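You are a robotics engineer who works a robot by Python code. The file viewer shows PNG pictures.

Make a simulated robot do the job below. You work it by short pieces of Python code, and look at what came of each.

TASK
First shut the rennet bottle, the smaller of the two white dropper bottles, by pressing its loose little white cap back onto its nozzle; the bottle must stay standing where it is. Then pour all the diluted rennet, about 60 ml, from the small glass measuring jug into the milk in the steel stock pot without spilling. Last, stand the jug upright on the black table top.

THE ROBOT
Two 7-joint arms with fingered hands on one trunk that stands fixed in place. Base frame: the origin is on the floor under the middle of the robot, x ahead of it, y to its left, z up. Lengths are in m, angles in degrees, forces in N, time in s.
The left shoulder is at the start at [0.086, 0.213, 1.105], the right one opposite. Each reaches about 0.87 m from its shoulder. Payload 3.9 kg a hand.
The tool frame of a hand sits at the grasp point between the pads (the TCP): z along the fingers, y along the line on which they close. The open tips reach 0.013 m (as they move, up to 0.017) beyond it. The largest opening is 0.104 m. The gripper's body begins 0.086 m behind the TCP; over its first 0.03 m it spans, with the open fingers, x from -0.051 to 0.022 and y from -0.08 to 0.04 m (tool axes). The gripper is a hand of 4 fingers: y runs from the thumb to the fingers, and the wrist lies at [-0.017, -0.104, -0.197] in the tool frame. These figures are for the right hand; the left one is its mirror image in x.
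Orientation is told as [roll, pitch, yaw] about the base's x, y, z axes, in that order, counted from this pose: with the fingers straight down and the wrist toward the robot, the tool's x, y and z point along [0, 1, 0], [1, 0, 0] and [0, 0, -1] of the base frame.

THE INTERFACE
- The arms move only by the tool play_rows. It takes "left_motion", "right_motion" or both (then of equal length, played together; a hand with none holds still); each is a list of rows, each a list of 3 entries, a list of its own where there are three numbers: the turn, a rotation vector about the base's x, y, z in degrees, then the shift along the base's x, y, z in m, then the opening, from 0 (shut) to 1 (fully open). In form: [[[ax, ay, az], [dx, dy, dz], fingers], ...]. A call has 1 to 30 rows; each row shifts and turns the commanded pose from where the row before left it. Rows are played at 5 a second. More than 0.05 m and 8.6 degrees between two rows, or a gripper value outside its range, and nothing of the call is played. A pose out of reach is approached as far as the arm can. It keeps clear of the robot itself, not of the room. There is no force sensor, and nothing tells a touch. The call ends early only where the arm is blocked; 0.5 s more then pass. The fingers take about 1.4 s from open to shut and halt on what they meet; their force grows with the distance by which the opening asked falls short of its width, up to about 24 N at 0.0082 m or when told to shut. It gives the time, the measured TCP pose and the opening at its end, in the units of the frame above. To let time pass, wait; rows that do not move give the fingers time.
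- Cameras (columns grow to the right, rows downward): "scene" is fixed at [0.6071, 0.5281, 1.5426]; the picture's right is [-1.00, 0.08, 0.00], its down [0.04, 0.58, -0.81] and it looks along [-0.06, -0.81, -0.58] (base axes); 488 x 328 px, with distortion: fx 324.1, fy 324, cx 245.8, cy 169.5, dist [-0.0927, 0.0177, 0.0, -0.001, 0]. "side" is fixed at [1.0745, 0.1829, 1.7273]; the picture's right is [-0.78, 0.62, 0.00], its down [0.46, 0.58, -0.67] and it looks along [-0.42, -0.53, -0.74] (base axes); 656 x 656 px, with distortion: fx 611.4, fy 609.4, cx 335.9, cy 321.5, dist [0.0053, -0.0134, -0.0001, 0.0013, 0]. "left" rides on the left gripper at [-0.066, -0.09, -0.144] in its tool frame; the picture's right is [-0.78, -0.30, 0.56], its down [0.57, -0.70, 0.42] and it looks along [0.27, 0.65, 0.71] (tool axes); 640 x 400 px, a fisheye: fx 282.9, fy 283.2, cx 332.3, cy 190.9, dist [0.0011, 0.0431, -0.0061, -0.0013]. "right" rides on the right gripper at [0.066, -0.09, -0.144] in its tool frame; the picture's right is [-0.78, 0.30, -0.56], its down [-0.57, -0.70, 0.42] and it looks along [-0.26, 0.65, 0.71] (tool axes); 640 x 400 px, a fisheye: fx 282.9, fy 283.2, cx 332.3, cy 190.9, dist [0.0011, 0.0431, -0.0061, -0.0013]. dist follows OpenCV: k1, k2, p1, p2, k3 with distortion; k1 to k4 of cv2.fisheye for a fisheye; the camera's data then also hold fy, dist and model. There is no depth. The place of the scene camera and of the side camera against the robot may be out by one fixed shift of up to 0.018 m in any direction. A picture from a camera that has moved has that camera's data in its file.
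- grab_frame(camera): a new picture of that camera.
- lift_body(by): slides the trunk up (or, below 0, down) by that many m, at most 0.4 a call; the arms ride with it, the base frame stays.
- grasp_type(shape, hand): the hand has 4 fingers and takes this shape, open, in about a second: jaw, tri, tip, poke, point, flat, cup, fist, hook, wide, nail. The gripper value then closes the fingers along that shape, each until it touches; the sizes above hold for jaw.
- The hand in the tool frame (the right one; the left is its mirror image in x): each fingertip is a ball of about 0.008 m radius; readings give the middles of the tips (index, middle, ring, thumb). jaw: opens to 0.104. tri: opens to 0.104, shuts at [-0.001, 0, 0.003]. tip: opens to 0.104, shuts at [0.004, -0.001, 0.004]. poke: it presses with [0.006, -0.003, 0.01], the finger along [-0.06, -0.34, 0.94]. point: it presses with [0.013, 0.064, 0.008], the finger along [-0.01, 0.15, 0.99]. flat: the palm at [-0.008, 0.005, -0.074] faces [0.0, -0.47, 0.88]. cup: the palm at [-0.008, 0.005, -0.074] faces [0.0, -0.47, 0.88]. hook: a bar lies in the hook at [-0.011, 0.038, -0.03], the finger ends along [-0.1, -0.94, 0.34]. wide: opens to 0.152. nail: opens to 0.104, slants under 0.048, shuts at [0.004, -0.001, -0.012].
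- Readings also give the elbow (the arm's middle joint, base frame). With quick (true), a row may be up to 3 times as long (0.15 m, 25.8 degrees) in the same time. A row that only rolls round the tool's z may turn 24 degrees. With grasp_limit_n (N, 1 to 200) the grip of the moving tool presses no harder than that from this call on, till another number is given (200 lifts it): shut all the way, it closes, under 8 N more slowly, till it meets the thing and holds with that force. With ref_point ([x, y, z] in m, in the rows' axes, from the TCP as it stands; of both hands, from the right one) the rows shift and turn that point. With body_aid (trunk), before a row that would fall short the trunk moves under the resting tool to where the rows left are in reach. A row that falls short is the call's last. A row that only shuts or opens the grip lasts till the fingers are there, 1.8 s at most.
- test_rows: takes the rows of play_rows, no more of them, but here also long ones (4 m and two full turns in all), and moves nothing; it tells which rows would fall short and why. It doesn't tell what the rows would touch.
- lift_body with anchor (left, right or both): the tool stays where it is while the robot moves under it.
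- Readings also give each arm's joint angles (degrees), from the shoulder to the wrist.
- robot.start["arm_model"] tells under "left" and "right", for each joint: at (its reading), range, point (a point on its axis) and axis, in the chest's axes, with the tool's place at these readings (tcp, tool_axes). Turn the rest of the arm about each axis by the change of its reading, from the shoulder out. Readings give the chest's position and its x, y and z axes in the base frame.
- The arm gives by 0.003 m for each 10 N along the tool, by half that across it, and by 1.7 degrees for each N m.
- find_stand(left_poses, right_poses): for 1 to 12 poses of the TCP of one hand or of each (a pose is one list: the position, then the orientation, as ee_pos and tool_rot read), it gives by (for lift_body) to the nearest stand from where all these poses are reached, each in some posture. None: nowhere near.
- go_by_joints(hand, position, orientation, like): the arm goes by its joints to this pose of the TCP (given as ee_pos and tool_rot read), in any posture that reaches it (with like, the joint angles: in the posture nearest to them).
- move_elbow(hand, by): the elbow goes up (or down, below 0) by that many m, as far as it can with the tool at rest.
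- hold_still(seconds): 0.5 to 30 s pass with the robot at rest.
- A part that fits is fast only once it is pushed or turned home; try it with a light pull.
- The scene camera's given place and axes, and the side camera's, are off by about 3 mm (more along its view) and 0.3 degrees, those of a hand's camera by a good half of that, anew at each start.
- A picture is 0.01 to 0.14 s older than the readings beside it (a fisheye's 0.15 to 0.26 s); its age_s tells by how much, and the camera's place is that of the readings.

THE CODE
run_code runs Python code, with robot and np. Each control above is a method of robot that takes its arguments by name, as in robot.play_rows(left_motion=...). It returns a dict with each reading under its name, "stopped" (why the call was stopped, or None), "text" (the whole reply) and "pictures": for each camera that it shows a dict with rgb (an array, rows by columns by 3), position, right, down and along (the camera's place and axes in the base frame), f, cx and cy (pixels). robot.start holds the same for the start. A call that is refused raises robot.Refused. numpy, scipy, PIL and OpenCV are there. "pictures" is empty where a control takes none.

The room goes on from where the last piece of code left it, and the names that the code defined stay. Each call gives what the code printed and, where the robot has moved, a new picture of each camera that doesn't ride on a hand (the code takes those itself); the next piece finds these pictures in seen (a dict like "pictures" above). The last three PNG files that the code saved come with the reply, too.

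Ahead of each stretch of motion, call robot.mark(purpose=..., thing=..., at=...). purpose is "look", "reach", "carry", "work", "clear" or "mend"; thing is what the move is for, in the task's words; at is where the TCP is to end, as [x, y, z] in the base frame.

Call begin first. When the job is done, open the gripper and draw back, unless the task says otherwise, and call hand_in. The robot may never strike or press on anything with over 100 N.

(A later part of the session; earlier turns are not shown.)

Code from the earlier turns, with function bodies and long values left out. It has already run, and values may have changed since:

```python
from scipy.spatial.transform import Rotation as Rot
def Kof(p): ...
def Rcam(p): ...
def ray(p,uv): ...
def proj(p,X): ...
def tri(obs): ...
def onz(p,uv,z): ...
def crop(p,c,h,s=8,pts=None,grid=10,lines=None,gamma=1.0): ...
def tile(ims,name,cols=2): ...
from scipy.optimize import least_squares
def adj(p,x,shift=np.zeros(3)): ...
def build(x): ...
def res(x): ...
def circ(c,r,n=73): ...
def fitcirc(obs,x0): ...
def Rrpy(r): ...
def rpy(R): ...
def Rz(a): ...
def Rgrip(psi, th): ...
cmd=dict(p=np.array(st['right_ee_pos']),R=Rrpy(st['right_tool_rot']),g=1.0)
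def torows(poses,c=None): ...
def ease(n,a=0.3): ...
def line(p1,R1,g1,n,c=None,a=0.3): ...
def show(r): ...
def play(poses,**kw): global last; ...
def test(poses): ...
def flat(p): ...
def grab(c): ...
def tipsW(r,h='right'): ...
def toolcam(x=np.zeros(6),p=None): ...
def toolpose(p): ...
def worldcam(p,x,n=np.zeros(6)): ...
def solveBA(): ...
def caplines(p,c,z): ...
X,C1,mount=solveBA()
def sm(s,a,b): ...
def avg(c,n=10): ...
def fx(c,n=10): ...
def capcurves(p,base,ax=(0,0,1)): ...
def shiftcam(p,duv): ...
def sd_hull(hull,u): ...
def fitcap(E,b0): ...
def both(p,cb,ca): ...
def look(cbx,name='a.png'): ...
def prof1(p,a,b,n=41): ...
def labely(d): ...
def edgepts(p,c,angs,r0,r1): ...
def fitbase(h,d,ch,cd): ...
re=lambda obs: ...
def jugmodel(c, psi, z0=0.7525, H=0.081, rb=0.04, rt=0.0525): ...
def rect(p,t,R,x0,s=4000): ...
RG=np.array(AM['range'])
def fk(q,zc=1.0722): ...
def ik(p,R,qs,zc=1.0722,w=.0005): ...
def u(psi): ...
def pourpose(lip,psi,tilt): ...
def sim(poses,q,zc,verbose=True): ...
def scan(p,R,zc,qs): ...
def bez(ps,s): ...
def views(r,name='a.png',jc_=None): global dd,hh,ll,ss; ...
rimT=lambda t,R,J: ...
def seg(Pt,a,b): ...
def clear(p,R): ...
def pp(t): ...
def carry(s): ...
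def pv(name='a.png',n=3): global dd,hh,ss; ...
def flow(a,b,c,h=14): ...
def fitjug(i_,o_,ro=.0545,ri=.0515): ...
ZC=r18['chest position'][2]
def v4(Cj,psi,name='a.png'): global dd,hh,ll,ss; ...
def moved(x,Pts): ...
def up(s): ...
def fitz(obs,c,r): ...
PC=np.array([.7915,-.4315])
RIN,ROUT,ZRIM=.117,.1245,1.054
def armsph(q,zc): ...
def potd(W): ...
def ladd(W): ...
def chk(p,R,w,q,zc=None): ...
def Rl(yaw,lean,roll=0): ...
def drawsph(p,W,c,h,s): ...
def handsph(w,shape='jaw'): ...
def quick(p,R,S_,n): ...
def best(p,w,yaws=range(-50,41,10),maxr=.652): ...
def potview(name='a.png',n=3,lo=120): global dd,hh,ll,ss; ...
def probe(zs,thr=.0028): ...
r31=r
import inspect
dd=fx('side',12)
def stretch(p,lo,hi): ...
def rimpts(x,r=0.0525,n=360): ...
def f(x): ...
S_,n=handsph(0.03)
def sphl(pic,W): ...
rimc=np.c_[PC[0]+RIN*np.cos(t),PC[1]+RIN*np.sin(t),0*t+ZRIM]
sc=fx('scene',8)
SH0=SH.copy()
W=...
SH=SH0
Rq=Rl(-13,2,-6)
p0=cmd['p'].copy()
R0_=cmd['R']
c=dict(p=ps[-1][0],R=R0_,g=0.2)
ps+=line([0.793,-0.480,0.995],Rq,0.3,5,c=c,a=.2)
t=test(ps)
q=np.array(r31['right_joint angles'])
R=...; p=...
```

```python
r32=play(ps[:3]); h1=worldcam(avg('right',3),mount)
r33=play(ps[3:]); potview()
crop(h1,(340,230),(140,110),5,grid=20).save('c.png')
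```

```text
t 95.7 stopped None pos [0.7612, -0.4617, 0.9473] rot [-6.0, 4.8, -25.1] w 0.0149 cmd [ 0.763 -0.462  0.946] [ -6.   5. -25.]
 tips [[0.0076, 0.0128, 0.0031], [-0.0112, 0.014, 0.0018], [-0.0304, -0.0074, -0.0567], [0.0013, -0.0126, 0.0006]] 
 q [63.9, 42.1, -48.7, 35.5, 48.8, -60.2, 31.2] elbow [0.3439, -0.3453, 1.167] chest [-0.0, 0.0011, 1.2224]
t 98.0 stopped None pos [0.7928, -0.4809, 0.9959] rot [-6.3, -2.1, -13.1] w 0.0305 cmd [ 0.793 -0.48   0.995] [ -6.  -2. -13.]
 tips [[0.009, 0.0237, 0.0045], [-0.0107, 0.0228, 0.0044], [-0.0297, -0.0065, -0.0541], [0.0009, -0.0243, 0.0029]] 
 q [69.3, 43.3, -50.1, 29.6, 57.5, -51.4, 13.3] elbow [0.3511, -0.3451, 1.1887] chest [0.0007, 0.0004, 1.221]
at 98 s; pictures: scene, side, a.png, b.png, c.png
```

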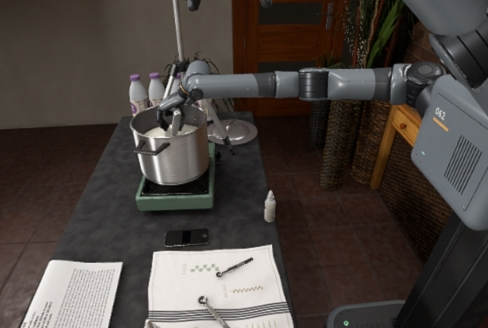

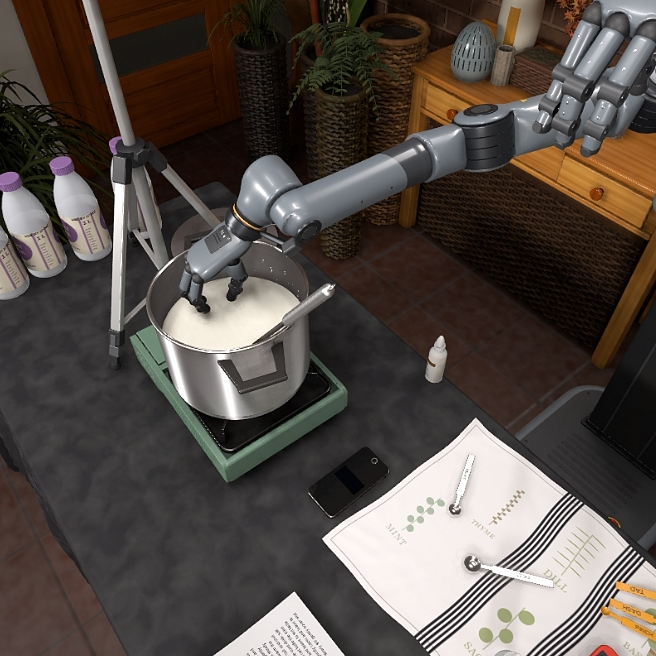

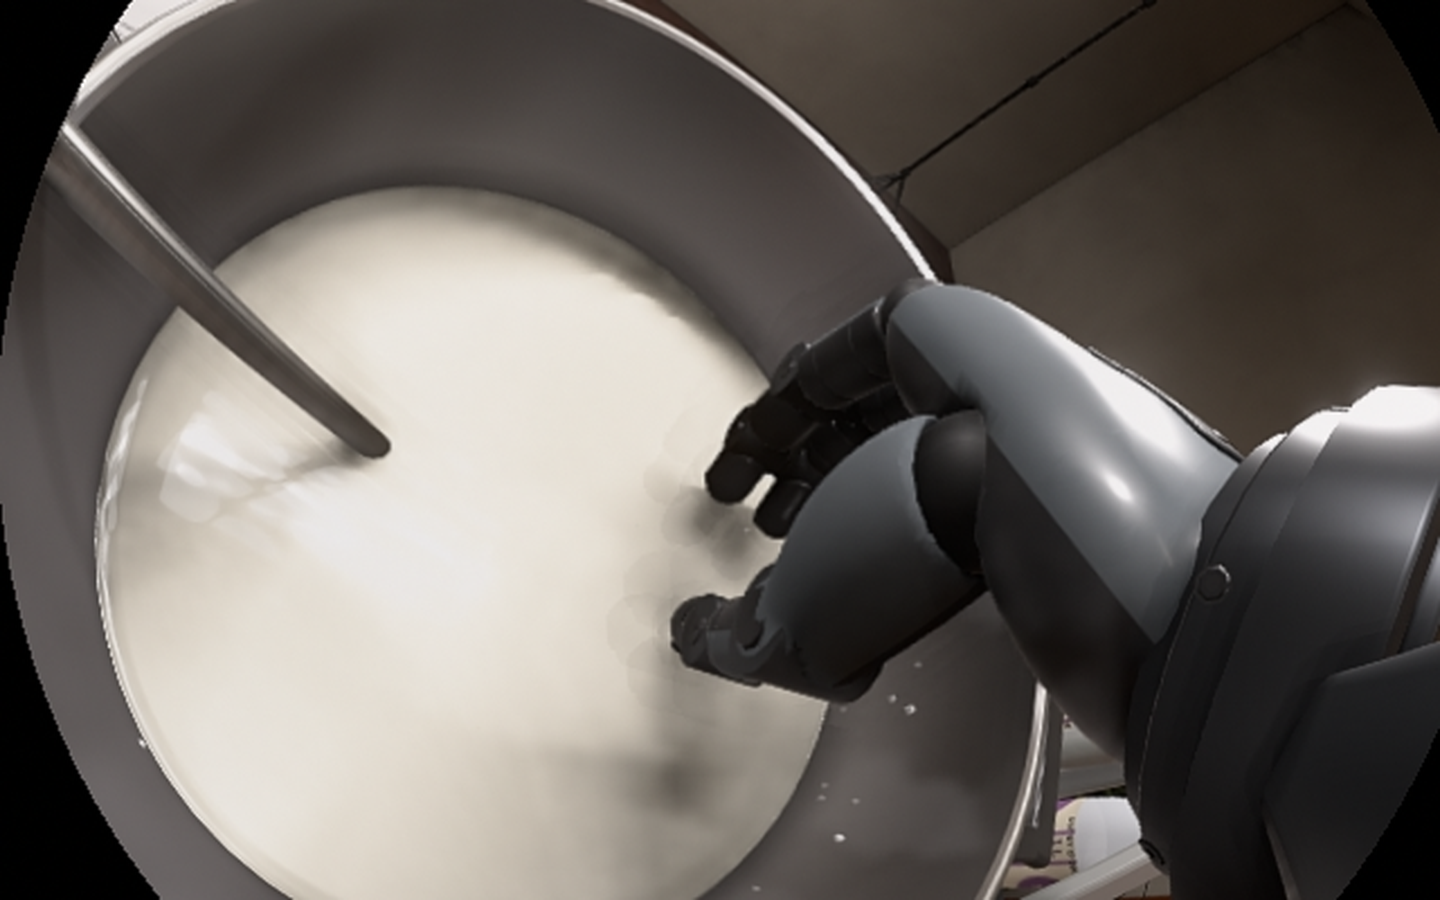

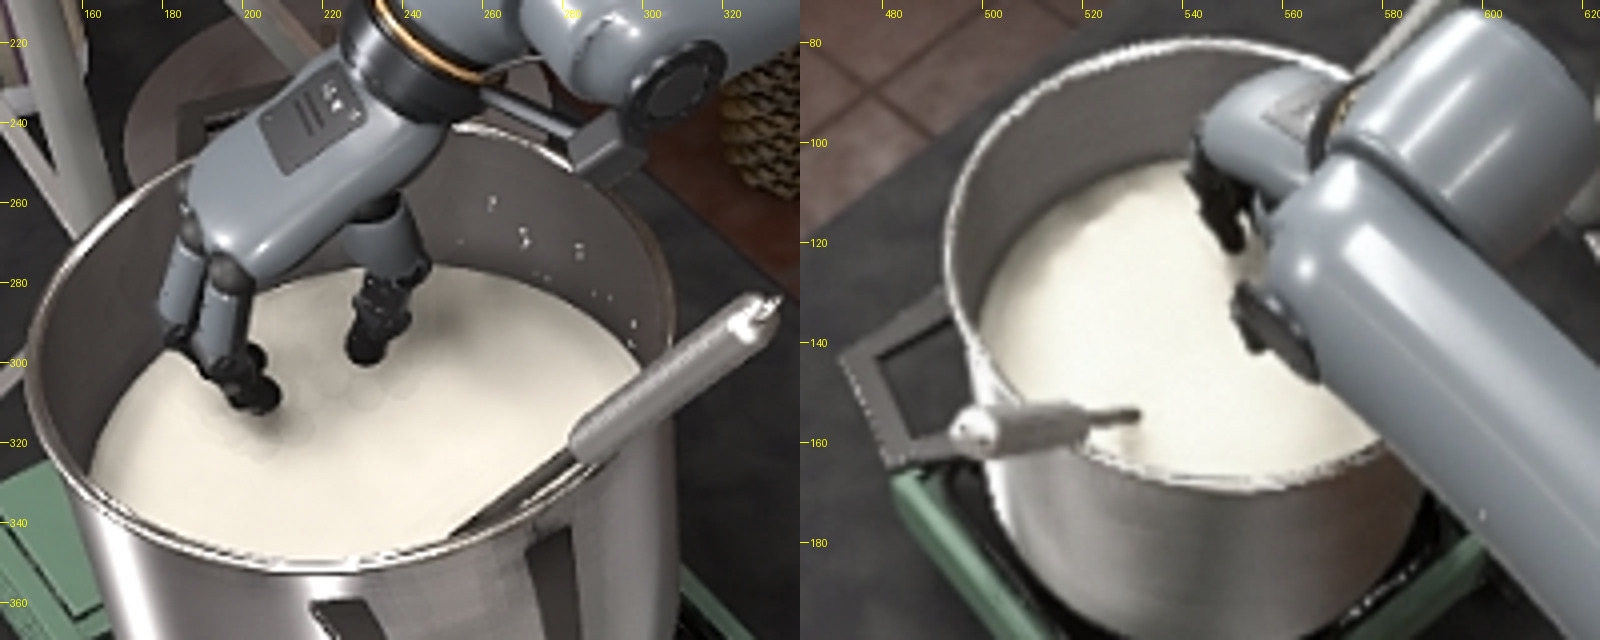

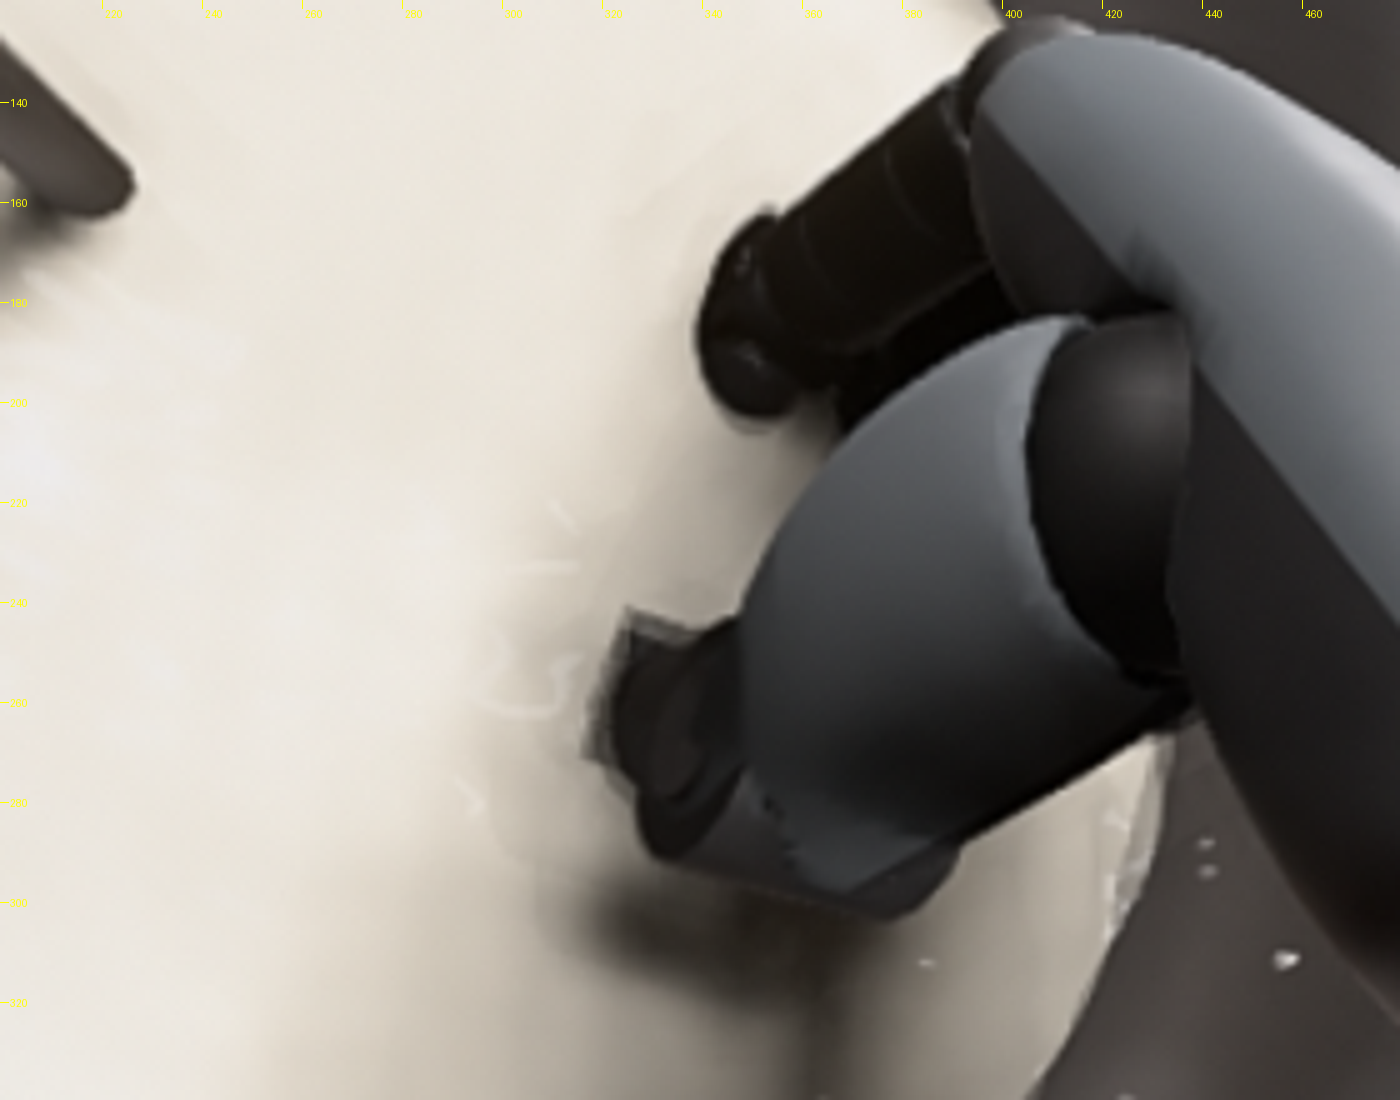

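```python
q=np.array(r33['right_joint angles'])
for dz in (0,-.04,-.07):
    for z in (.96,.94,.928):
        print(dz,z,chk([.793,-.480,z],Rq,.032,q,ZC+dz))
t=test(line([.793,-.480,.928],Rq,.46,6)); print(t['text'])
```

```text
0 0.96 {'err': np.float64(0.0008), 'q': array([ 74,  41, -76,  21,  82, -42,  11]), 'fing': np.float64(0.005), 'hand': np.float64(0.02), 'arm': np.float64(0.041), 'lad': np.float64(0.055)}
0 0.94 {'err': np.float64(0.0025), 'q': array([ 73,  40, -82,  21,  87, -39,  13]), 'fing': np.float64(0.005), 'hand': np.float64(0.014), 'arm': np.float64(0.019), 'lad': np.float64(0.048)}
0 0.928 {'err': np.float64(0.0036), 'q': array([ 72,  40, -84,  21,  88, -37,  13]), 'fing': np.float64(0.005), 'hand': np.float64(0.006), 'arm': np.float64(0.006), 'lad': np.float64(0.045)}
-0.04 0.96 {'err': np.float64(0.0), 'q': array([ 71,  42, -51,  26,  59, -51,  11]), 'fing': np.float64(0.005), 'hand': np.float64(0.02), 'arm': np.float64(0.041), 'lad': np.float64(0.055)}
-0.04 0.94 {'err': np.float64(0.0001), 'q': array([ 72,  40, -57,  21,  65, -47,  10]), 'fing': np.float64(0.005), 'hand': np.float64(0.014), 'arm': np.float64(0.023), 'lad': np.float64(0.048)}
-0.04 0.928 {'err': np.float64(0.0004), 'q': array([ 73,  40, -70,  21,  77, -44,  11]), 'fing': np.float64(0.005), 'hand': np.float64(0.006), 'arm': np.float64(0.01), 'lad': np.float64(0.045)}
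-0.07 0.96 {'err': np.float64(0.0), 'q': array([ 72,  44, -50,  29,  59, -54,  12]), 'fing': np.float64(0.005), 'hand': np.float64(0.02), 'arm': np.float64(0.041), 'lad': np.float64(0.055)}
-0.07 0.94 {'err': np.float64(0.0), 'q': array([ 71,  43, -50,  27,  59, -52,  12]), 'fing': np.float64(0.005), 'hand': np.float64(0.014), 'arm': np.float64(0.021), 'lad': np.float64(0.048)}
-0.07 0.928 {'err': np.float64(0.0), 'q': array([ 71,  42, -51,  26,  59, -51,  11]), 'fing': np.float64(0.005), 'hand': np.float64(0.006), 'arm': np.float64(0.01), 'lad': np.float64(0.045)}
right hand would fall short: row 5 (row 5: the arm is stretched; short by 0.014 m and 0.0 degrees; the last pose is in reach with the trunk moved by -0.05 m; with body_aid the robot looks for a place from which the rows are in reach)
right fingertips at the last pose, as now bent (base frame): [[0.817, -0.477, 0.924], [0.812, -0.496, 0.926], [0.778, -0.502, 0.985], [0.769, -0.475, 0.925]]
right hand would fall short: row 5 (row 5: the arm is stretched; short by 0.014 m and 0.0 degrees; the last pose is in reach with the trunk moved by -0.05 m; with body_aid the robot looks for a place from which the rows are in reach)
right fingertips at the last pose, as now bent (base frame): [[0.817, -0.477, 0.924], [0.812, -0.496, 0.926], [0.778, -0.502, 0.985], [0.769, -0.475, 0.925]]
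at 99 s; pictures: scene, side
```

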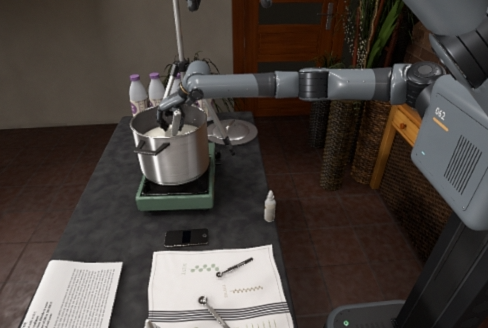

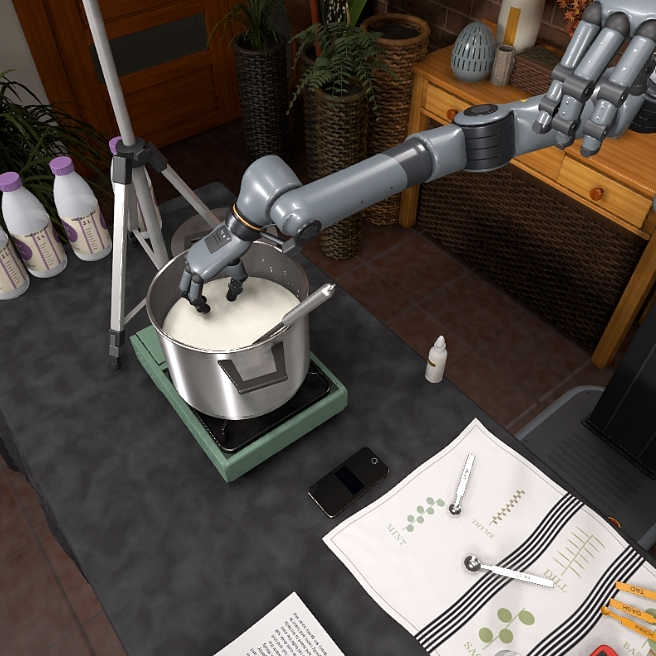

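```python
robot.mark(purpose='mend',thing='glass measuring jug',at=[0.793,-0.480,0.93])
r34=robot.lift_body(by=-0.06,anchor='right'); show(r34)
ZC=r34['chest position'][2]; SH=SH0+[0,0,-.06]
r35=play(line([.793,-.480,.972],Rq,.47,4))
print(np.array(r35['right_ee_pos'])-cmd['p'])
out,r36=probe([.962,.954,.946,.938,.930])
potview()
```

```text
t 100.1 stopped None pos [0.7918, -0.4804, 0.9965] rot [-6.4, -2.1, -13.1] w 0.0305 cmd [ 0.793 -0.48   0.995] [ -6.  -2. -13.]
 tips [[0.009, 0.0237, 0.0045], [-0.0107, 0.0228, 0.0044], [-0.0297, -0.0065, -0.0541], [0.0009, -0.0243, 0.0029]] 
 q [73.2, 46.1, -49.4, 32.2, 57.8, -57.2, 12.9] elbow [0.3474, -0.3502, 1.1593] chest [-0.0008, -0.0004, 1.1643]
t 101.3 stopped None pos [0.7896, -0.4809, 0.9739] rot [-6.4, -2.1, -13.2] w 0.0473 cmd [ 0.793 -0.48   0.972] [ -6.  -2. -13.]
 tips [[0.0106, 0.032, 0.0041], [-0.0111, 0.0316, 0.0037], [-0.0297, -0.0065, -0.0541], [-0.0001, -0.0321, 0.0037]] 
 q [71.1, 45.4, -49.3, 32.4, 57.2, -55.2, 13.7] elbow [0.3455, -0.3519, 1.1455] chest [-0.0006, -0.0006, 1.1643]
[-0.0034 -0.0009  0.0019]
0.962 [-0.0005 -0.0009  0.001 ] [-6.2, -2.0, -13.2] [[0.0106, 0.032, 0.0041], [-0.0111, 0.0316, 0.0037], [-0.0001, -0.0334, 0.0025]] None
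0.954 [-0.0005 -0.0002  0.001 ] [-6.3, -2.0, -13.2] [[0.0106, 0.032, 0.0041], [-0.0111, 0.0316, 0.0037], [-0.0001, -0.0334, 0.0025]] None
0.946 [-0.0001 -0.0005  0.0007] [-6.3, -2.1, -13.1] [[0.0106, 0.032, 0.0041], [-0.0111, 0.0316, 0.0037], [-0.0001, -0.0334, 0.0025]] None
0.938 [-0.0011  0.0002  0.0018] [-6.3, -2.1, -13.1] [[0.0106, 0.032, 0.0041], [-0.0111, 0.0316, 0.0037], [-0.0001, -0.0334, 0.0025]] None
0.93 [-0.0018  0.0006  0.0023] [-6.3, -2.1, -13.2] [[0.0106, 0.032, 0.0041], [-0.0111, 0.0316, 0.0037], [-0.0001, -0.0334, 0.0025]] None
at 105 s; pictures: scene, side, a.png, b.png
```

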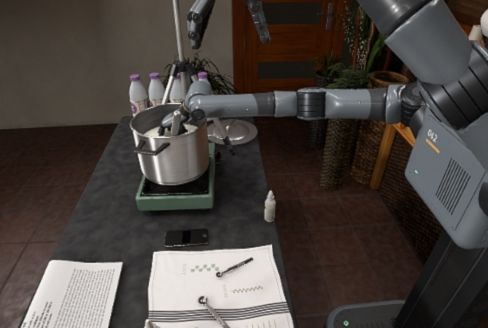

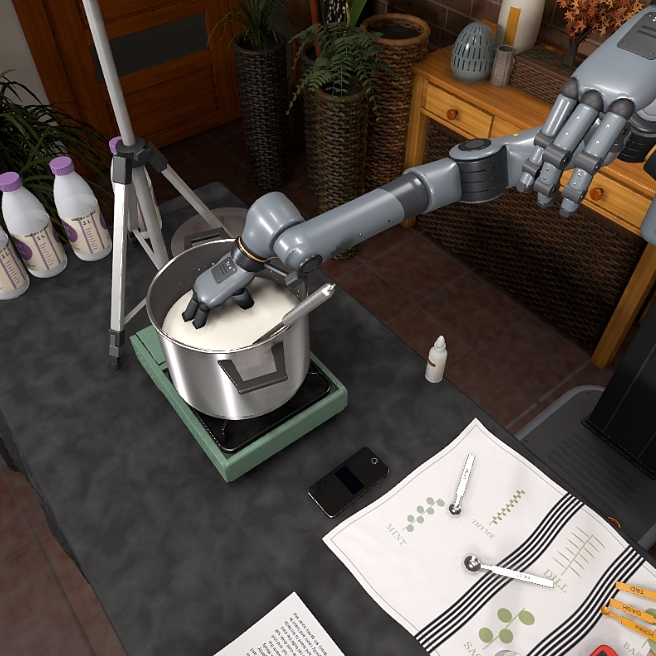

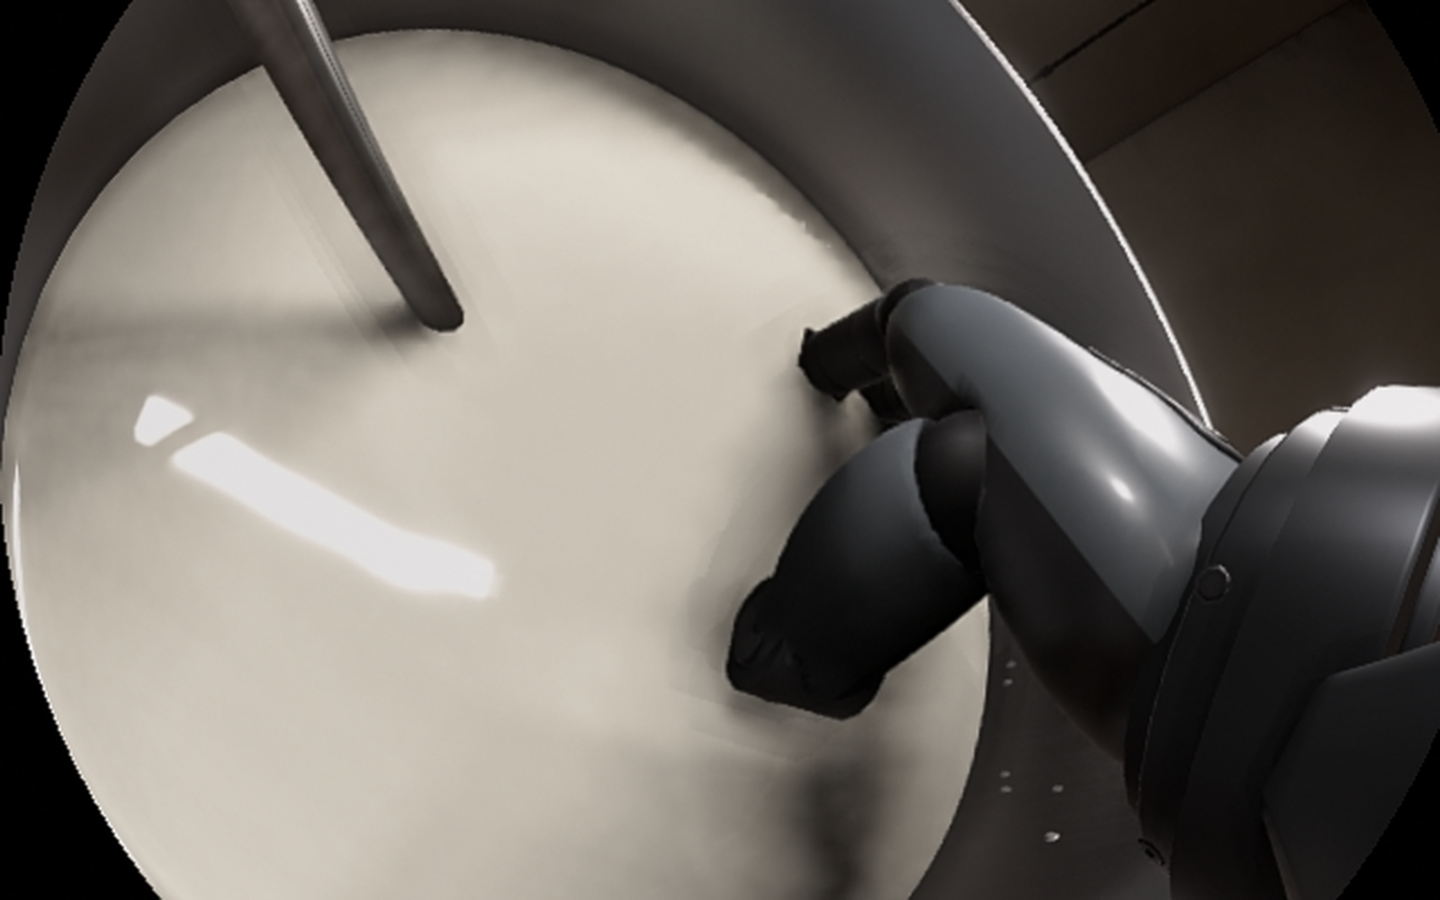

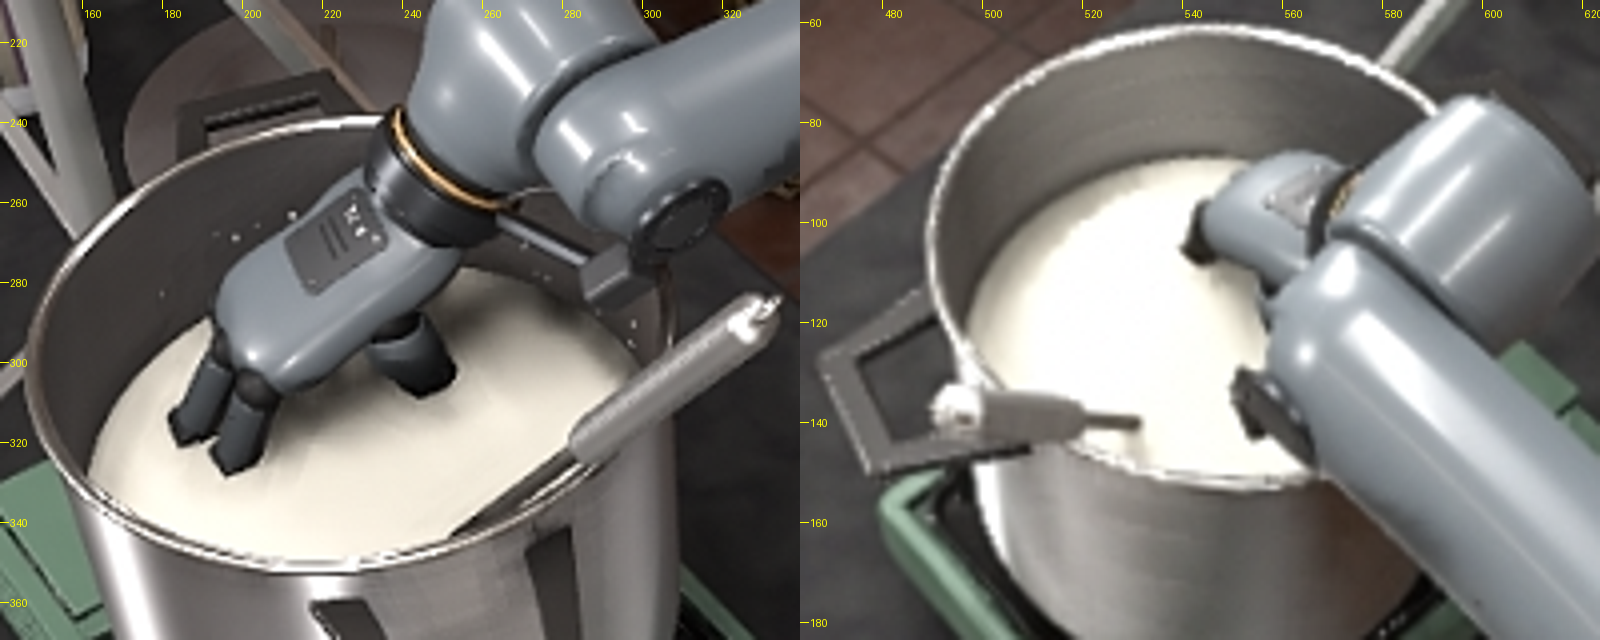

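```python
g_=robot.grab_frame(camera='right'); print({k:g_[k] for k in g_ if k.startswith('right_')})
```

```text
{}
at 105 s; pictures: none, as the robot has not moved
```

```python
print(g_.keys(), g_['text']); t_,R_=toolpose(grab('right')); print(t_,rpy(R_),t_-cmd['p']); print(r36['text'])
```

```text
dict_keys(['stopped', 'text', 'taken', 'pictures']) taken
[ 0.7917 -0.4775  0.932 ] [ -6.2956  -2.2406 -13.1254] [-0.0013  0.0025  0.002 ]
clock: 104.9
left_ee_pos: [0.5936, -0.0518, 1.3926]
left_tool_rot: [-0.1, 0.0, 0.0]
left_width: 0.1036
left_shape: jaw
left_fingertips: [[-0.0126, 0.0595, 0.0025], [0.0108, 0.0601, 0.0044], [0.0354, 0.0603, -0.0003], [0.0006, -0.0601, 0.0019]]
left_joint angles: [129.7, 25.0, -63.2, 28.3, -100.4, 99.2, -148.8]
left_elbow: [0.2978, 0.166, 1.3865]
right_ee_pos: [0.7912, -0.4794, 0.9323]
right_tool_rot: [-6.3, -2.1, -13.2]
right_width: 0.0476
right_shape: tri
right_fingertips: [[0.0106, 0.032, 0.0041], [-0.0111, 0.0316, 0.0037], [-0.0297, -0.0065, -0.0541], [-0.0001, -0.0334, 0.0025]]
right_joint angles: [68.8, 42.7, -49.5, 28.9, 56.8, -50.7, 13.3]
right_elbow: [0.3497, -0.339, 1.131]
right joints allow a turn about the tool's z of: [30.0, 0.0]
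trunk travel left (down, up): [-0.615, 0.325]
chest position: [-0.0008, -0.0007, 1.1643]
chest axes: [[1.0, 0.0, 0.0], [0.0, 1.0, 0.0003], [0.0, -0.0003, 1.0]]
at 105 s; pictures: none, as the robot has not moved
```

```python
robot.mark(purpose='mend',thing='glass measuring jug',at=[0.793,-0.480,0.932])
p=np.array([.793,-.480,.932])
r37=play([(p,Rq,0.35),(p,Rq,0.22),(p,Rq,0.1),(p,Rq,0.0),(p,Rq,0.0),(p,Rq,0.0)],grasp_limit_n=9)
potview()
```

```text
t 108.1 stopped None pos [0.7923, -0.4794, 0.9344] rot [-6.4, -1.9, -13.2] w 0.0002 cmd [ 0.793 -0.48   0.932] [ -6.  -2. -13.]
 tips [[0.0066, 0.0029, 0.0046], [-0.0112, 0.0057, 0.0025], [-0.0296, -0.0071, -0.059], [-0.0008, -0.0125, 0.0038]] 
 q [69.0, 42.6, -49.6, 28.8, 56.8, -51.1, 13.2] elbow [0.3482, -0.339, 1.1305] chest [-0.0007, -0.0003, 1.1643]
at 108 s; pictures: scene, side, a.png, b.png
```

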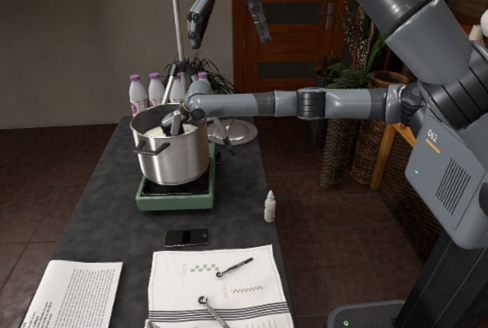

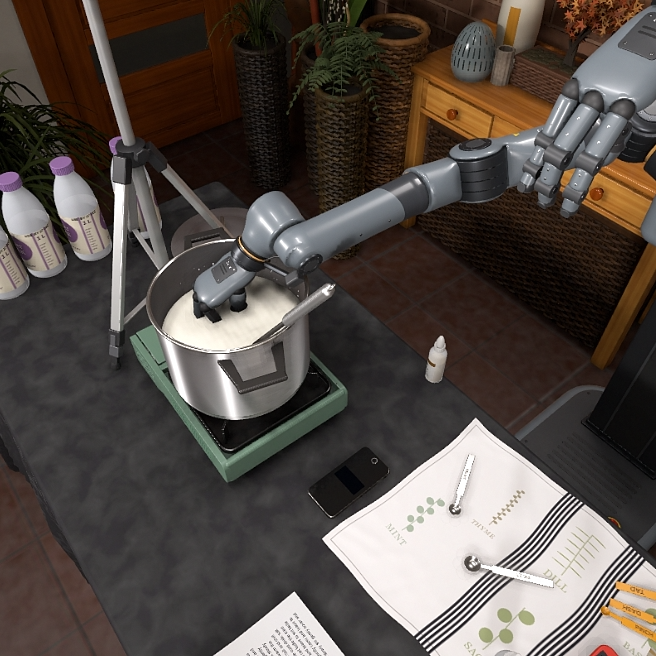

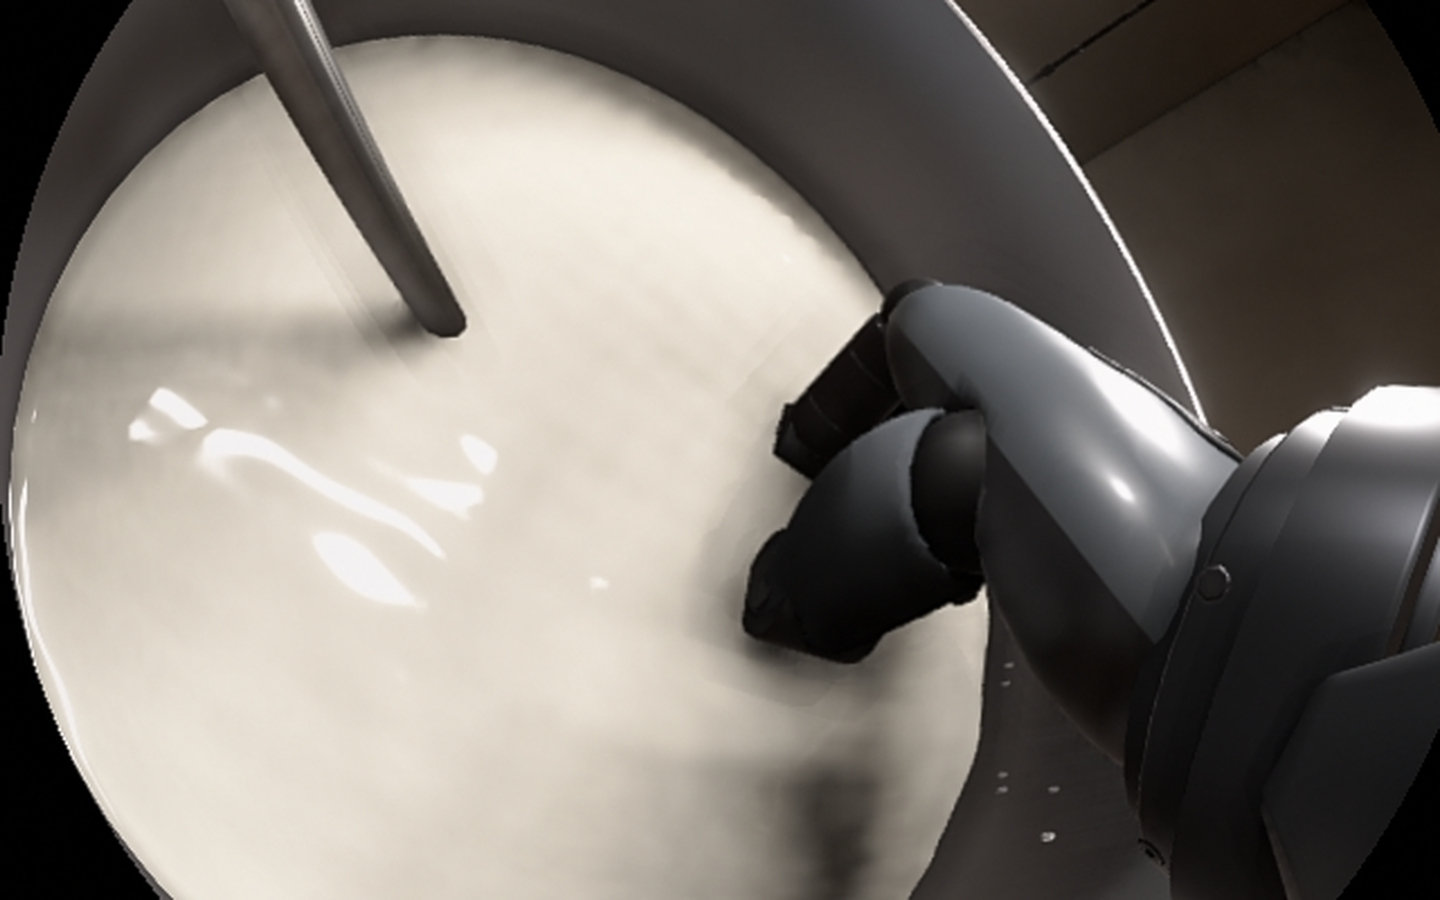

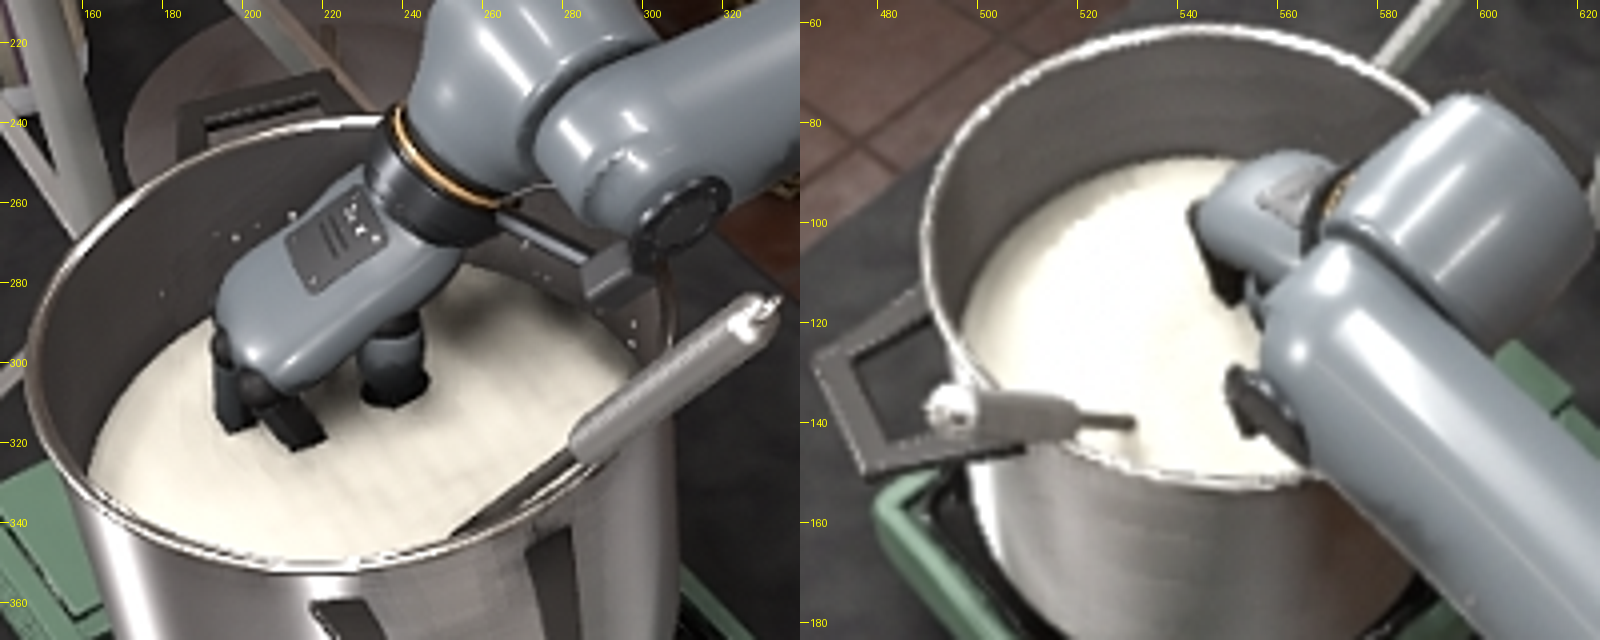

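```python
robot.mark(purpose='mend',thing='glass measuring jug',at=[0.793,-0.476,0.958])
p=np.array([.793,-.480,.932])
r38=play([(p,Rq,0.0)]*2+line([.793,-.476,.958],Rq,0,6),grasp_limit_n=24)
potview(n=1); potview(n=3)
```

```text
t 110.8 stopped None pos [0.7928, -0.4752, 0.9578] rot [-6.4, -2.2, -13.2] w 0.0002 cmd [ 0.793 -0.476  0.958] [ -6.  -2. -13.]
 tips [[0.0066, 0.0029, 0.0046], [-0.0108, 0.004, 0.0031], [-0.029, -0.005, -0.0644], [-0.001, -0.0101, 0.0033]] 
 q [68.9, 45.2, -48.2, 34.2, 55.3, -54.4, 15.4] elbow [0.3462, -0.3526, 1.14] chest [-0.0004, -0.0007, 1.1643]
at 111 s; pictures: scene, side, a.png, b.png
```

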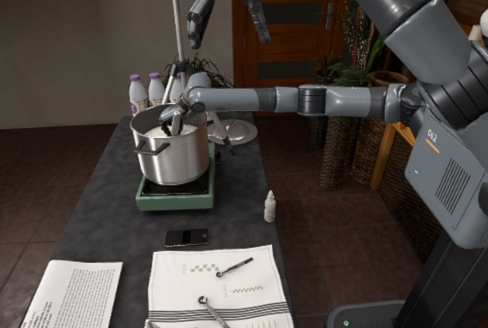

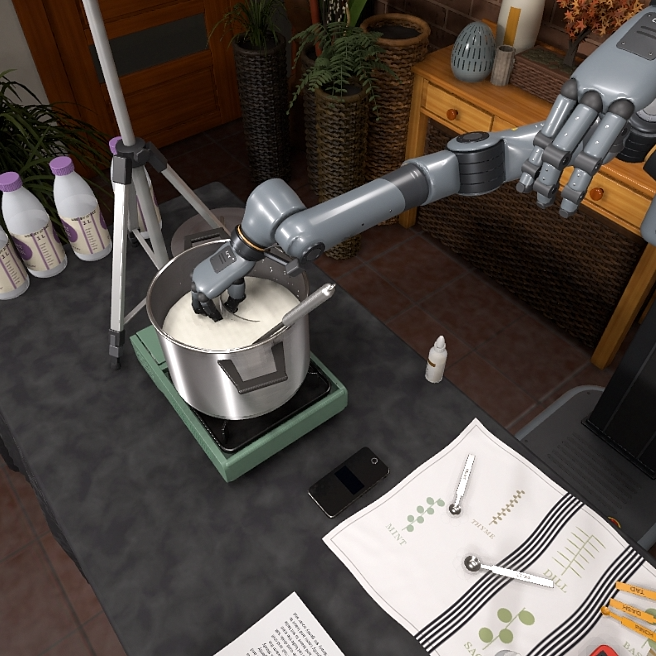

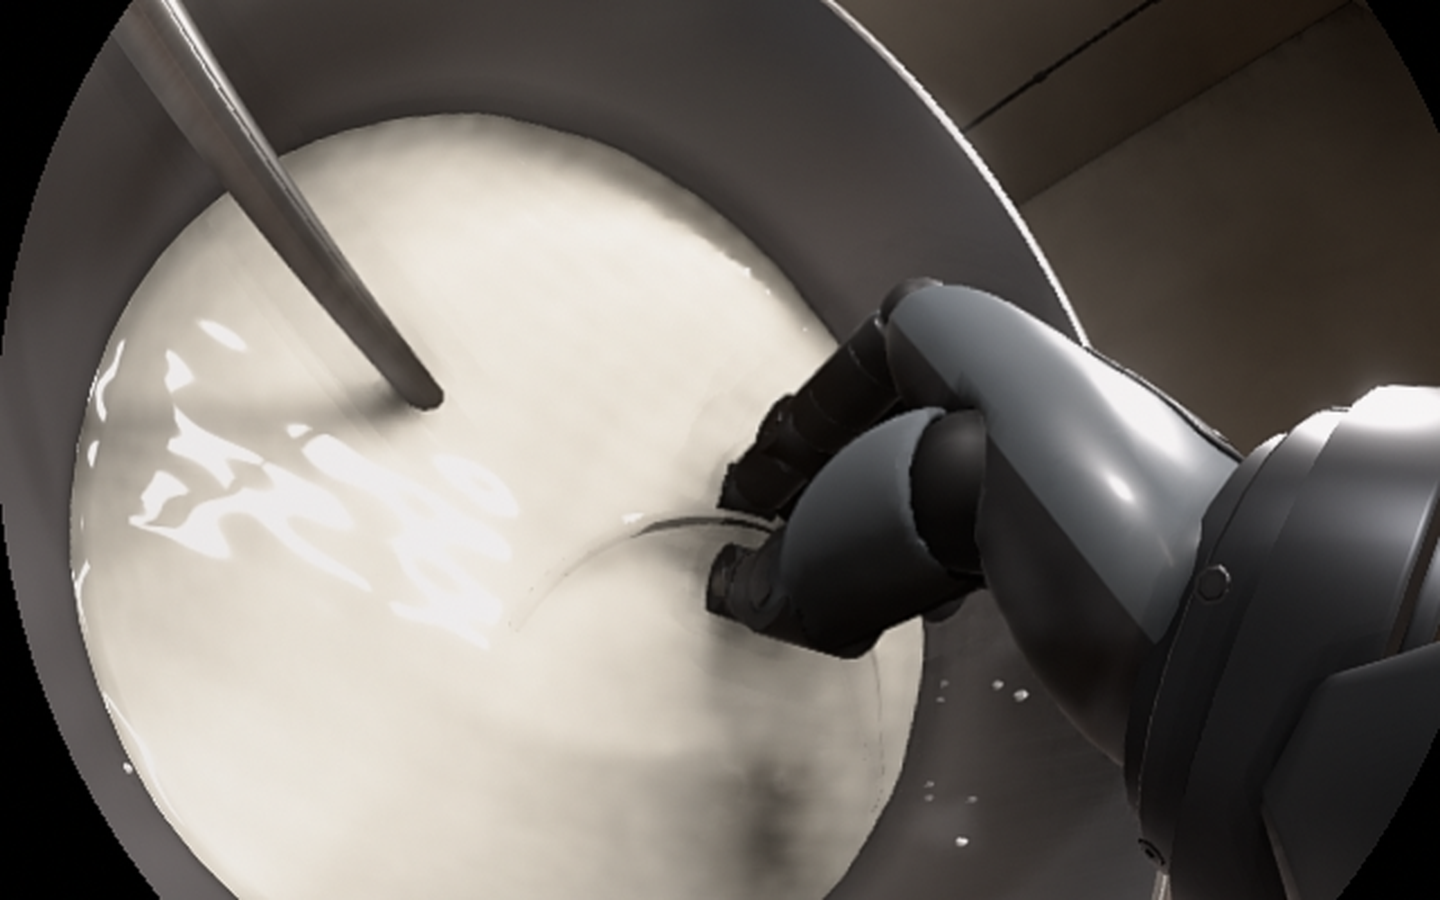

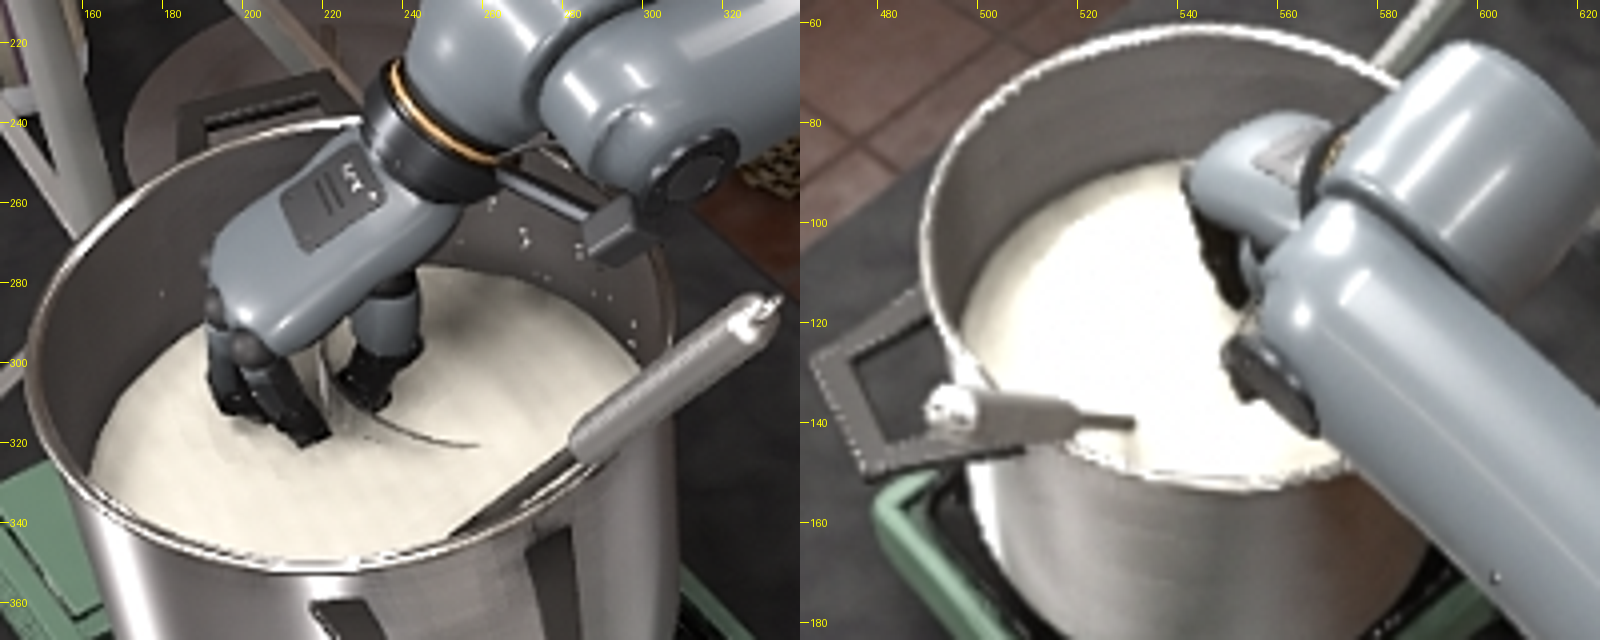

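```python
def fitrim(obs,x0,r=0.0525):
    def f(x):
        P=rimpts(x,r,n=1440); res=[]
        for pic,pts in obs:
            uv=proj(pic,P)
            for q in pts:
                i=np.linalg.norm(uv-q,axis=1).argmin(); t=uv[(i+1)%len(uv)]-uv[i-1]; t/=np.linalg.norm(t)+1e-12; e=np.array(q)-uv[i]
                res.append(e[0]*t[1]-e[1]*t[0])
        return np.array(res)
    s=least_squares(f,x0,diff_step=None,x_scale=[.01,.01,.01,.1,.1],jac='3-point')
    n_=Rot.from_rotvec([s.x[3],s.x[4],0]).as_matrix()[:,2]
    return s.x,n_,s.fun
def report(x,n_,pic):
    t,R=toolpose(pic); c=R.T@(x[:3]-t); nt=R.T@n_
    pin=np.array([-.001,-.003,.004]); d=pin-c; dep=-d@nt; rad=np.linalg.norm(d+dep*nt)
    print('centre',x[:3].round(4),'n',n_.round(3),'tilt',np.degrees(np.arccos(n_[2])).round(1),'| tool: c',c.round(4),'n',nt.round(3),'swing',np.degrees(np.arctan2(-nt[1],-nt[2])).round(1),'side',np.degrees(np.arcsin(nt[0])).round(1),'depth',dep.round(4),'r',rad.round(4))
    return c,nt
hh=worldcam(avg('right',6),mount); dd=fx('side',8)
x,n_,res=fitrim([(hh,[(229,278),(249,256),(267,242),(289,233),(316,230),(342,233),(389,298),(392,338),(390,358)]),(dd,[(220,297),(221.5,305.7),(229.5,313.2),(242,318.7),(259,321)])],[.74,-.465,.97,0,-.25])
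print(res.round(1)); report(x,n_,hh); P=rimpts(x)
tile([crop(hh,(310,290),(110,100),4,grid=20,lines=[proj(hh,P)]),crop(dd,(245,300),(55,50),8,grid=20,lines=[proj(dd,P)])],'a.png',2)
```

```text
[-1.4  1.   0.8  1.   0.4 -3.1  2.   0.9 -1.9  0.7 -0.8 -0.2  0.1 -1. ]
centre [ 0.7358 -0.4663  0.9713] n [-0.162  0.12   0.98 ] tilt 11.6 | tool: c [-0.0049 -0.0544 -0.015 ] n [-0.029 -0.145 -0.989] swing 8.4 side -1.7 depth 0.0263 r 0.0482
at 111 s; pictures: a.png
```

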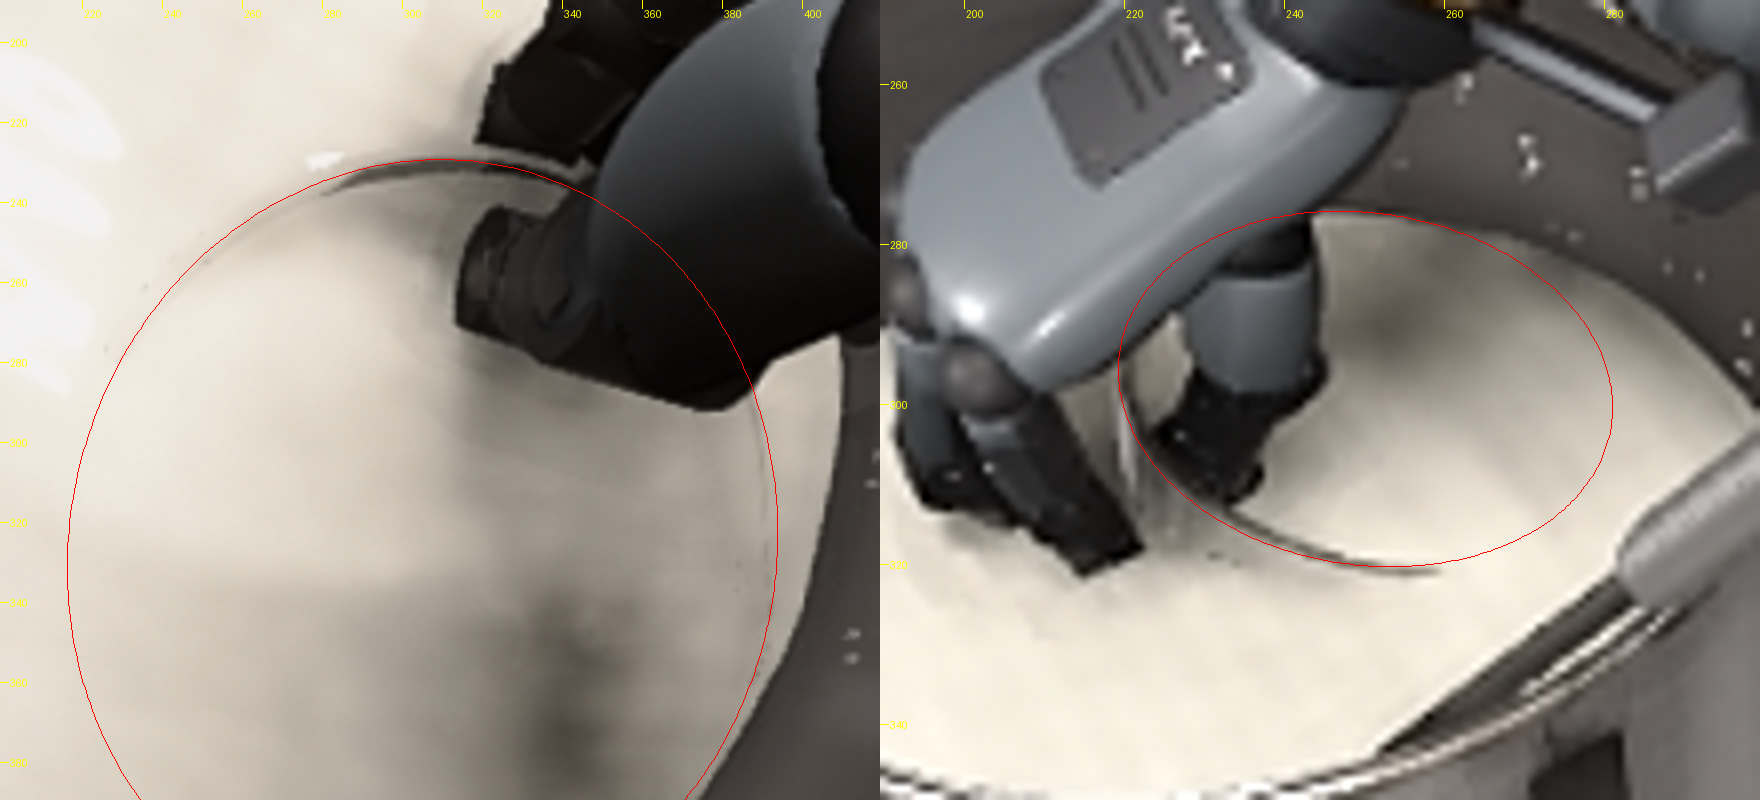

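```python
robot.mark(purpose='mend',thing='glass measuring jug',at=[0.802,-0.47,0.993])
Rq2=Rl(-13,3,-4)
ps=line([.802,-.470,.993],Rq2,0,8)
t=test(ps)
if 'short' not in t['text']:
    r39=play(ps)
    potview(n=1); potview(n=4)
```

```text
every row is in reach
right fingertips at the last pose, as now bent (base frame): [[0.806, -0.464, 0.99], [0.802, -0.481, 0.992], [0.787, -0.492, 1.06], [0.791, -0.468, 0.991]]
t 112.8 stopped None pos [0.8005, -0.4697, 0.9931] rot [-4.0, -2.9, -12.8] w 0.0002 cmd [ 0.802 -0.47   0.993] [ -4.  -3. -13.]
 tips [[0.0066, 0.0029, 0.0046], [-0.0108, 0.004, 0.0031], [-0.029, -0.005, -0.0644], [-0.001, -0.0101, 0.0033]] 
 q [73.8, 43.9, -47.0, 29.1, 57.9, -55.6, 11.7] elbow [0.354, -0.3387, 1.1577] chest [0.0017, -0.0009, 1.164]
at 113 s; pictures: scene, side, a.png, b.png
```

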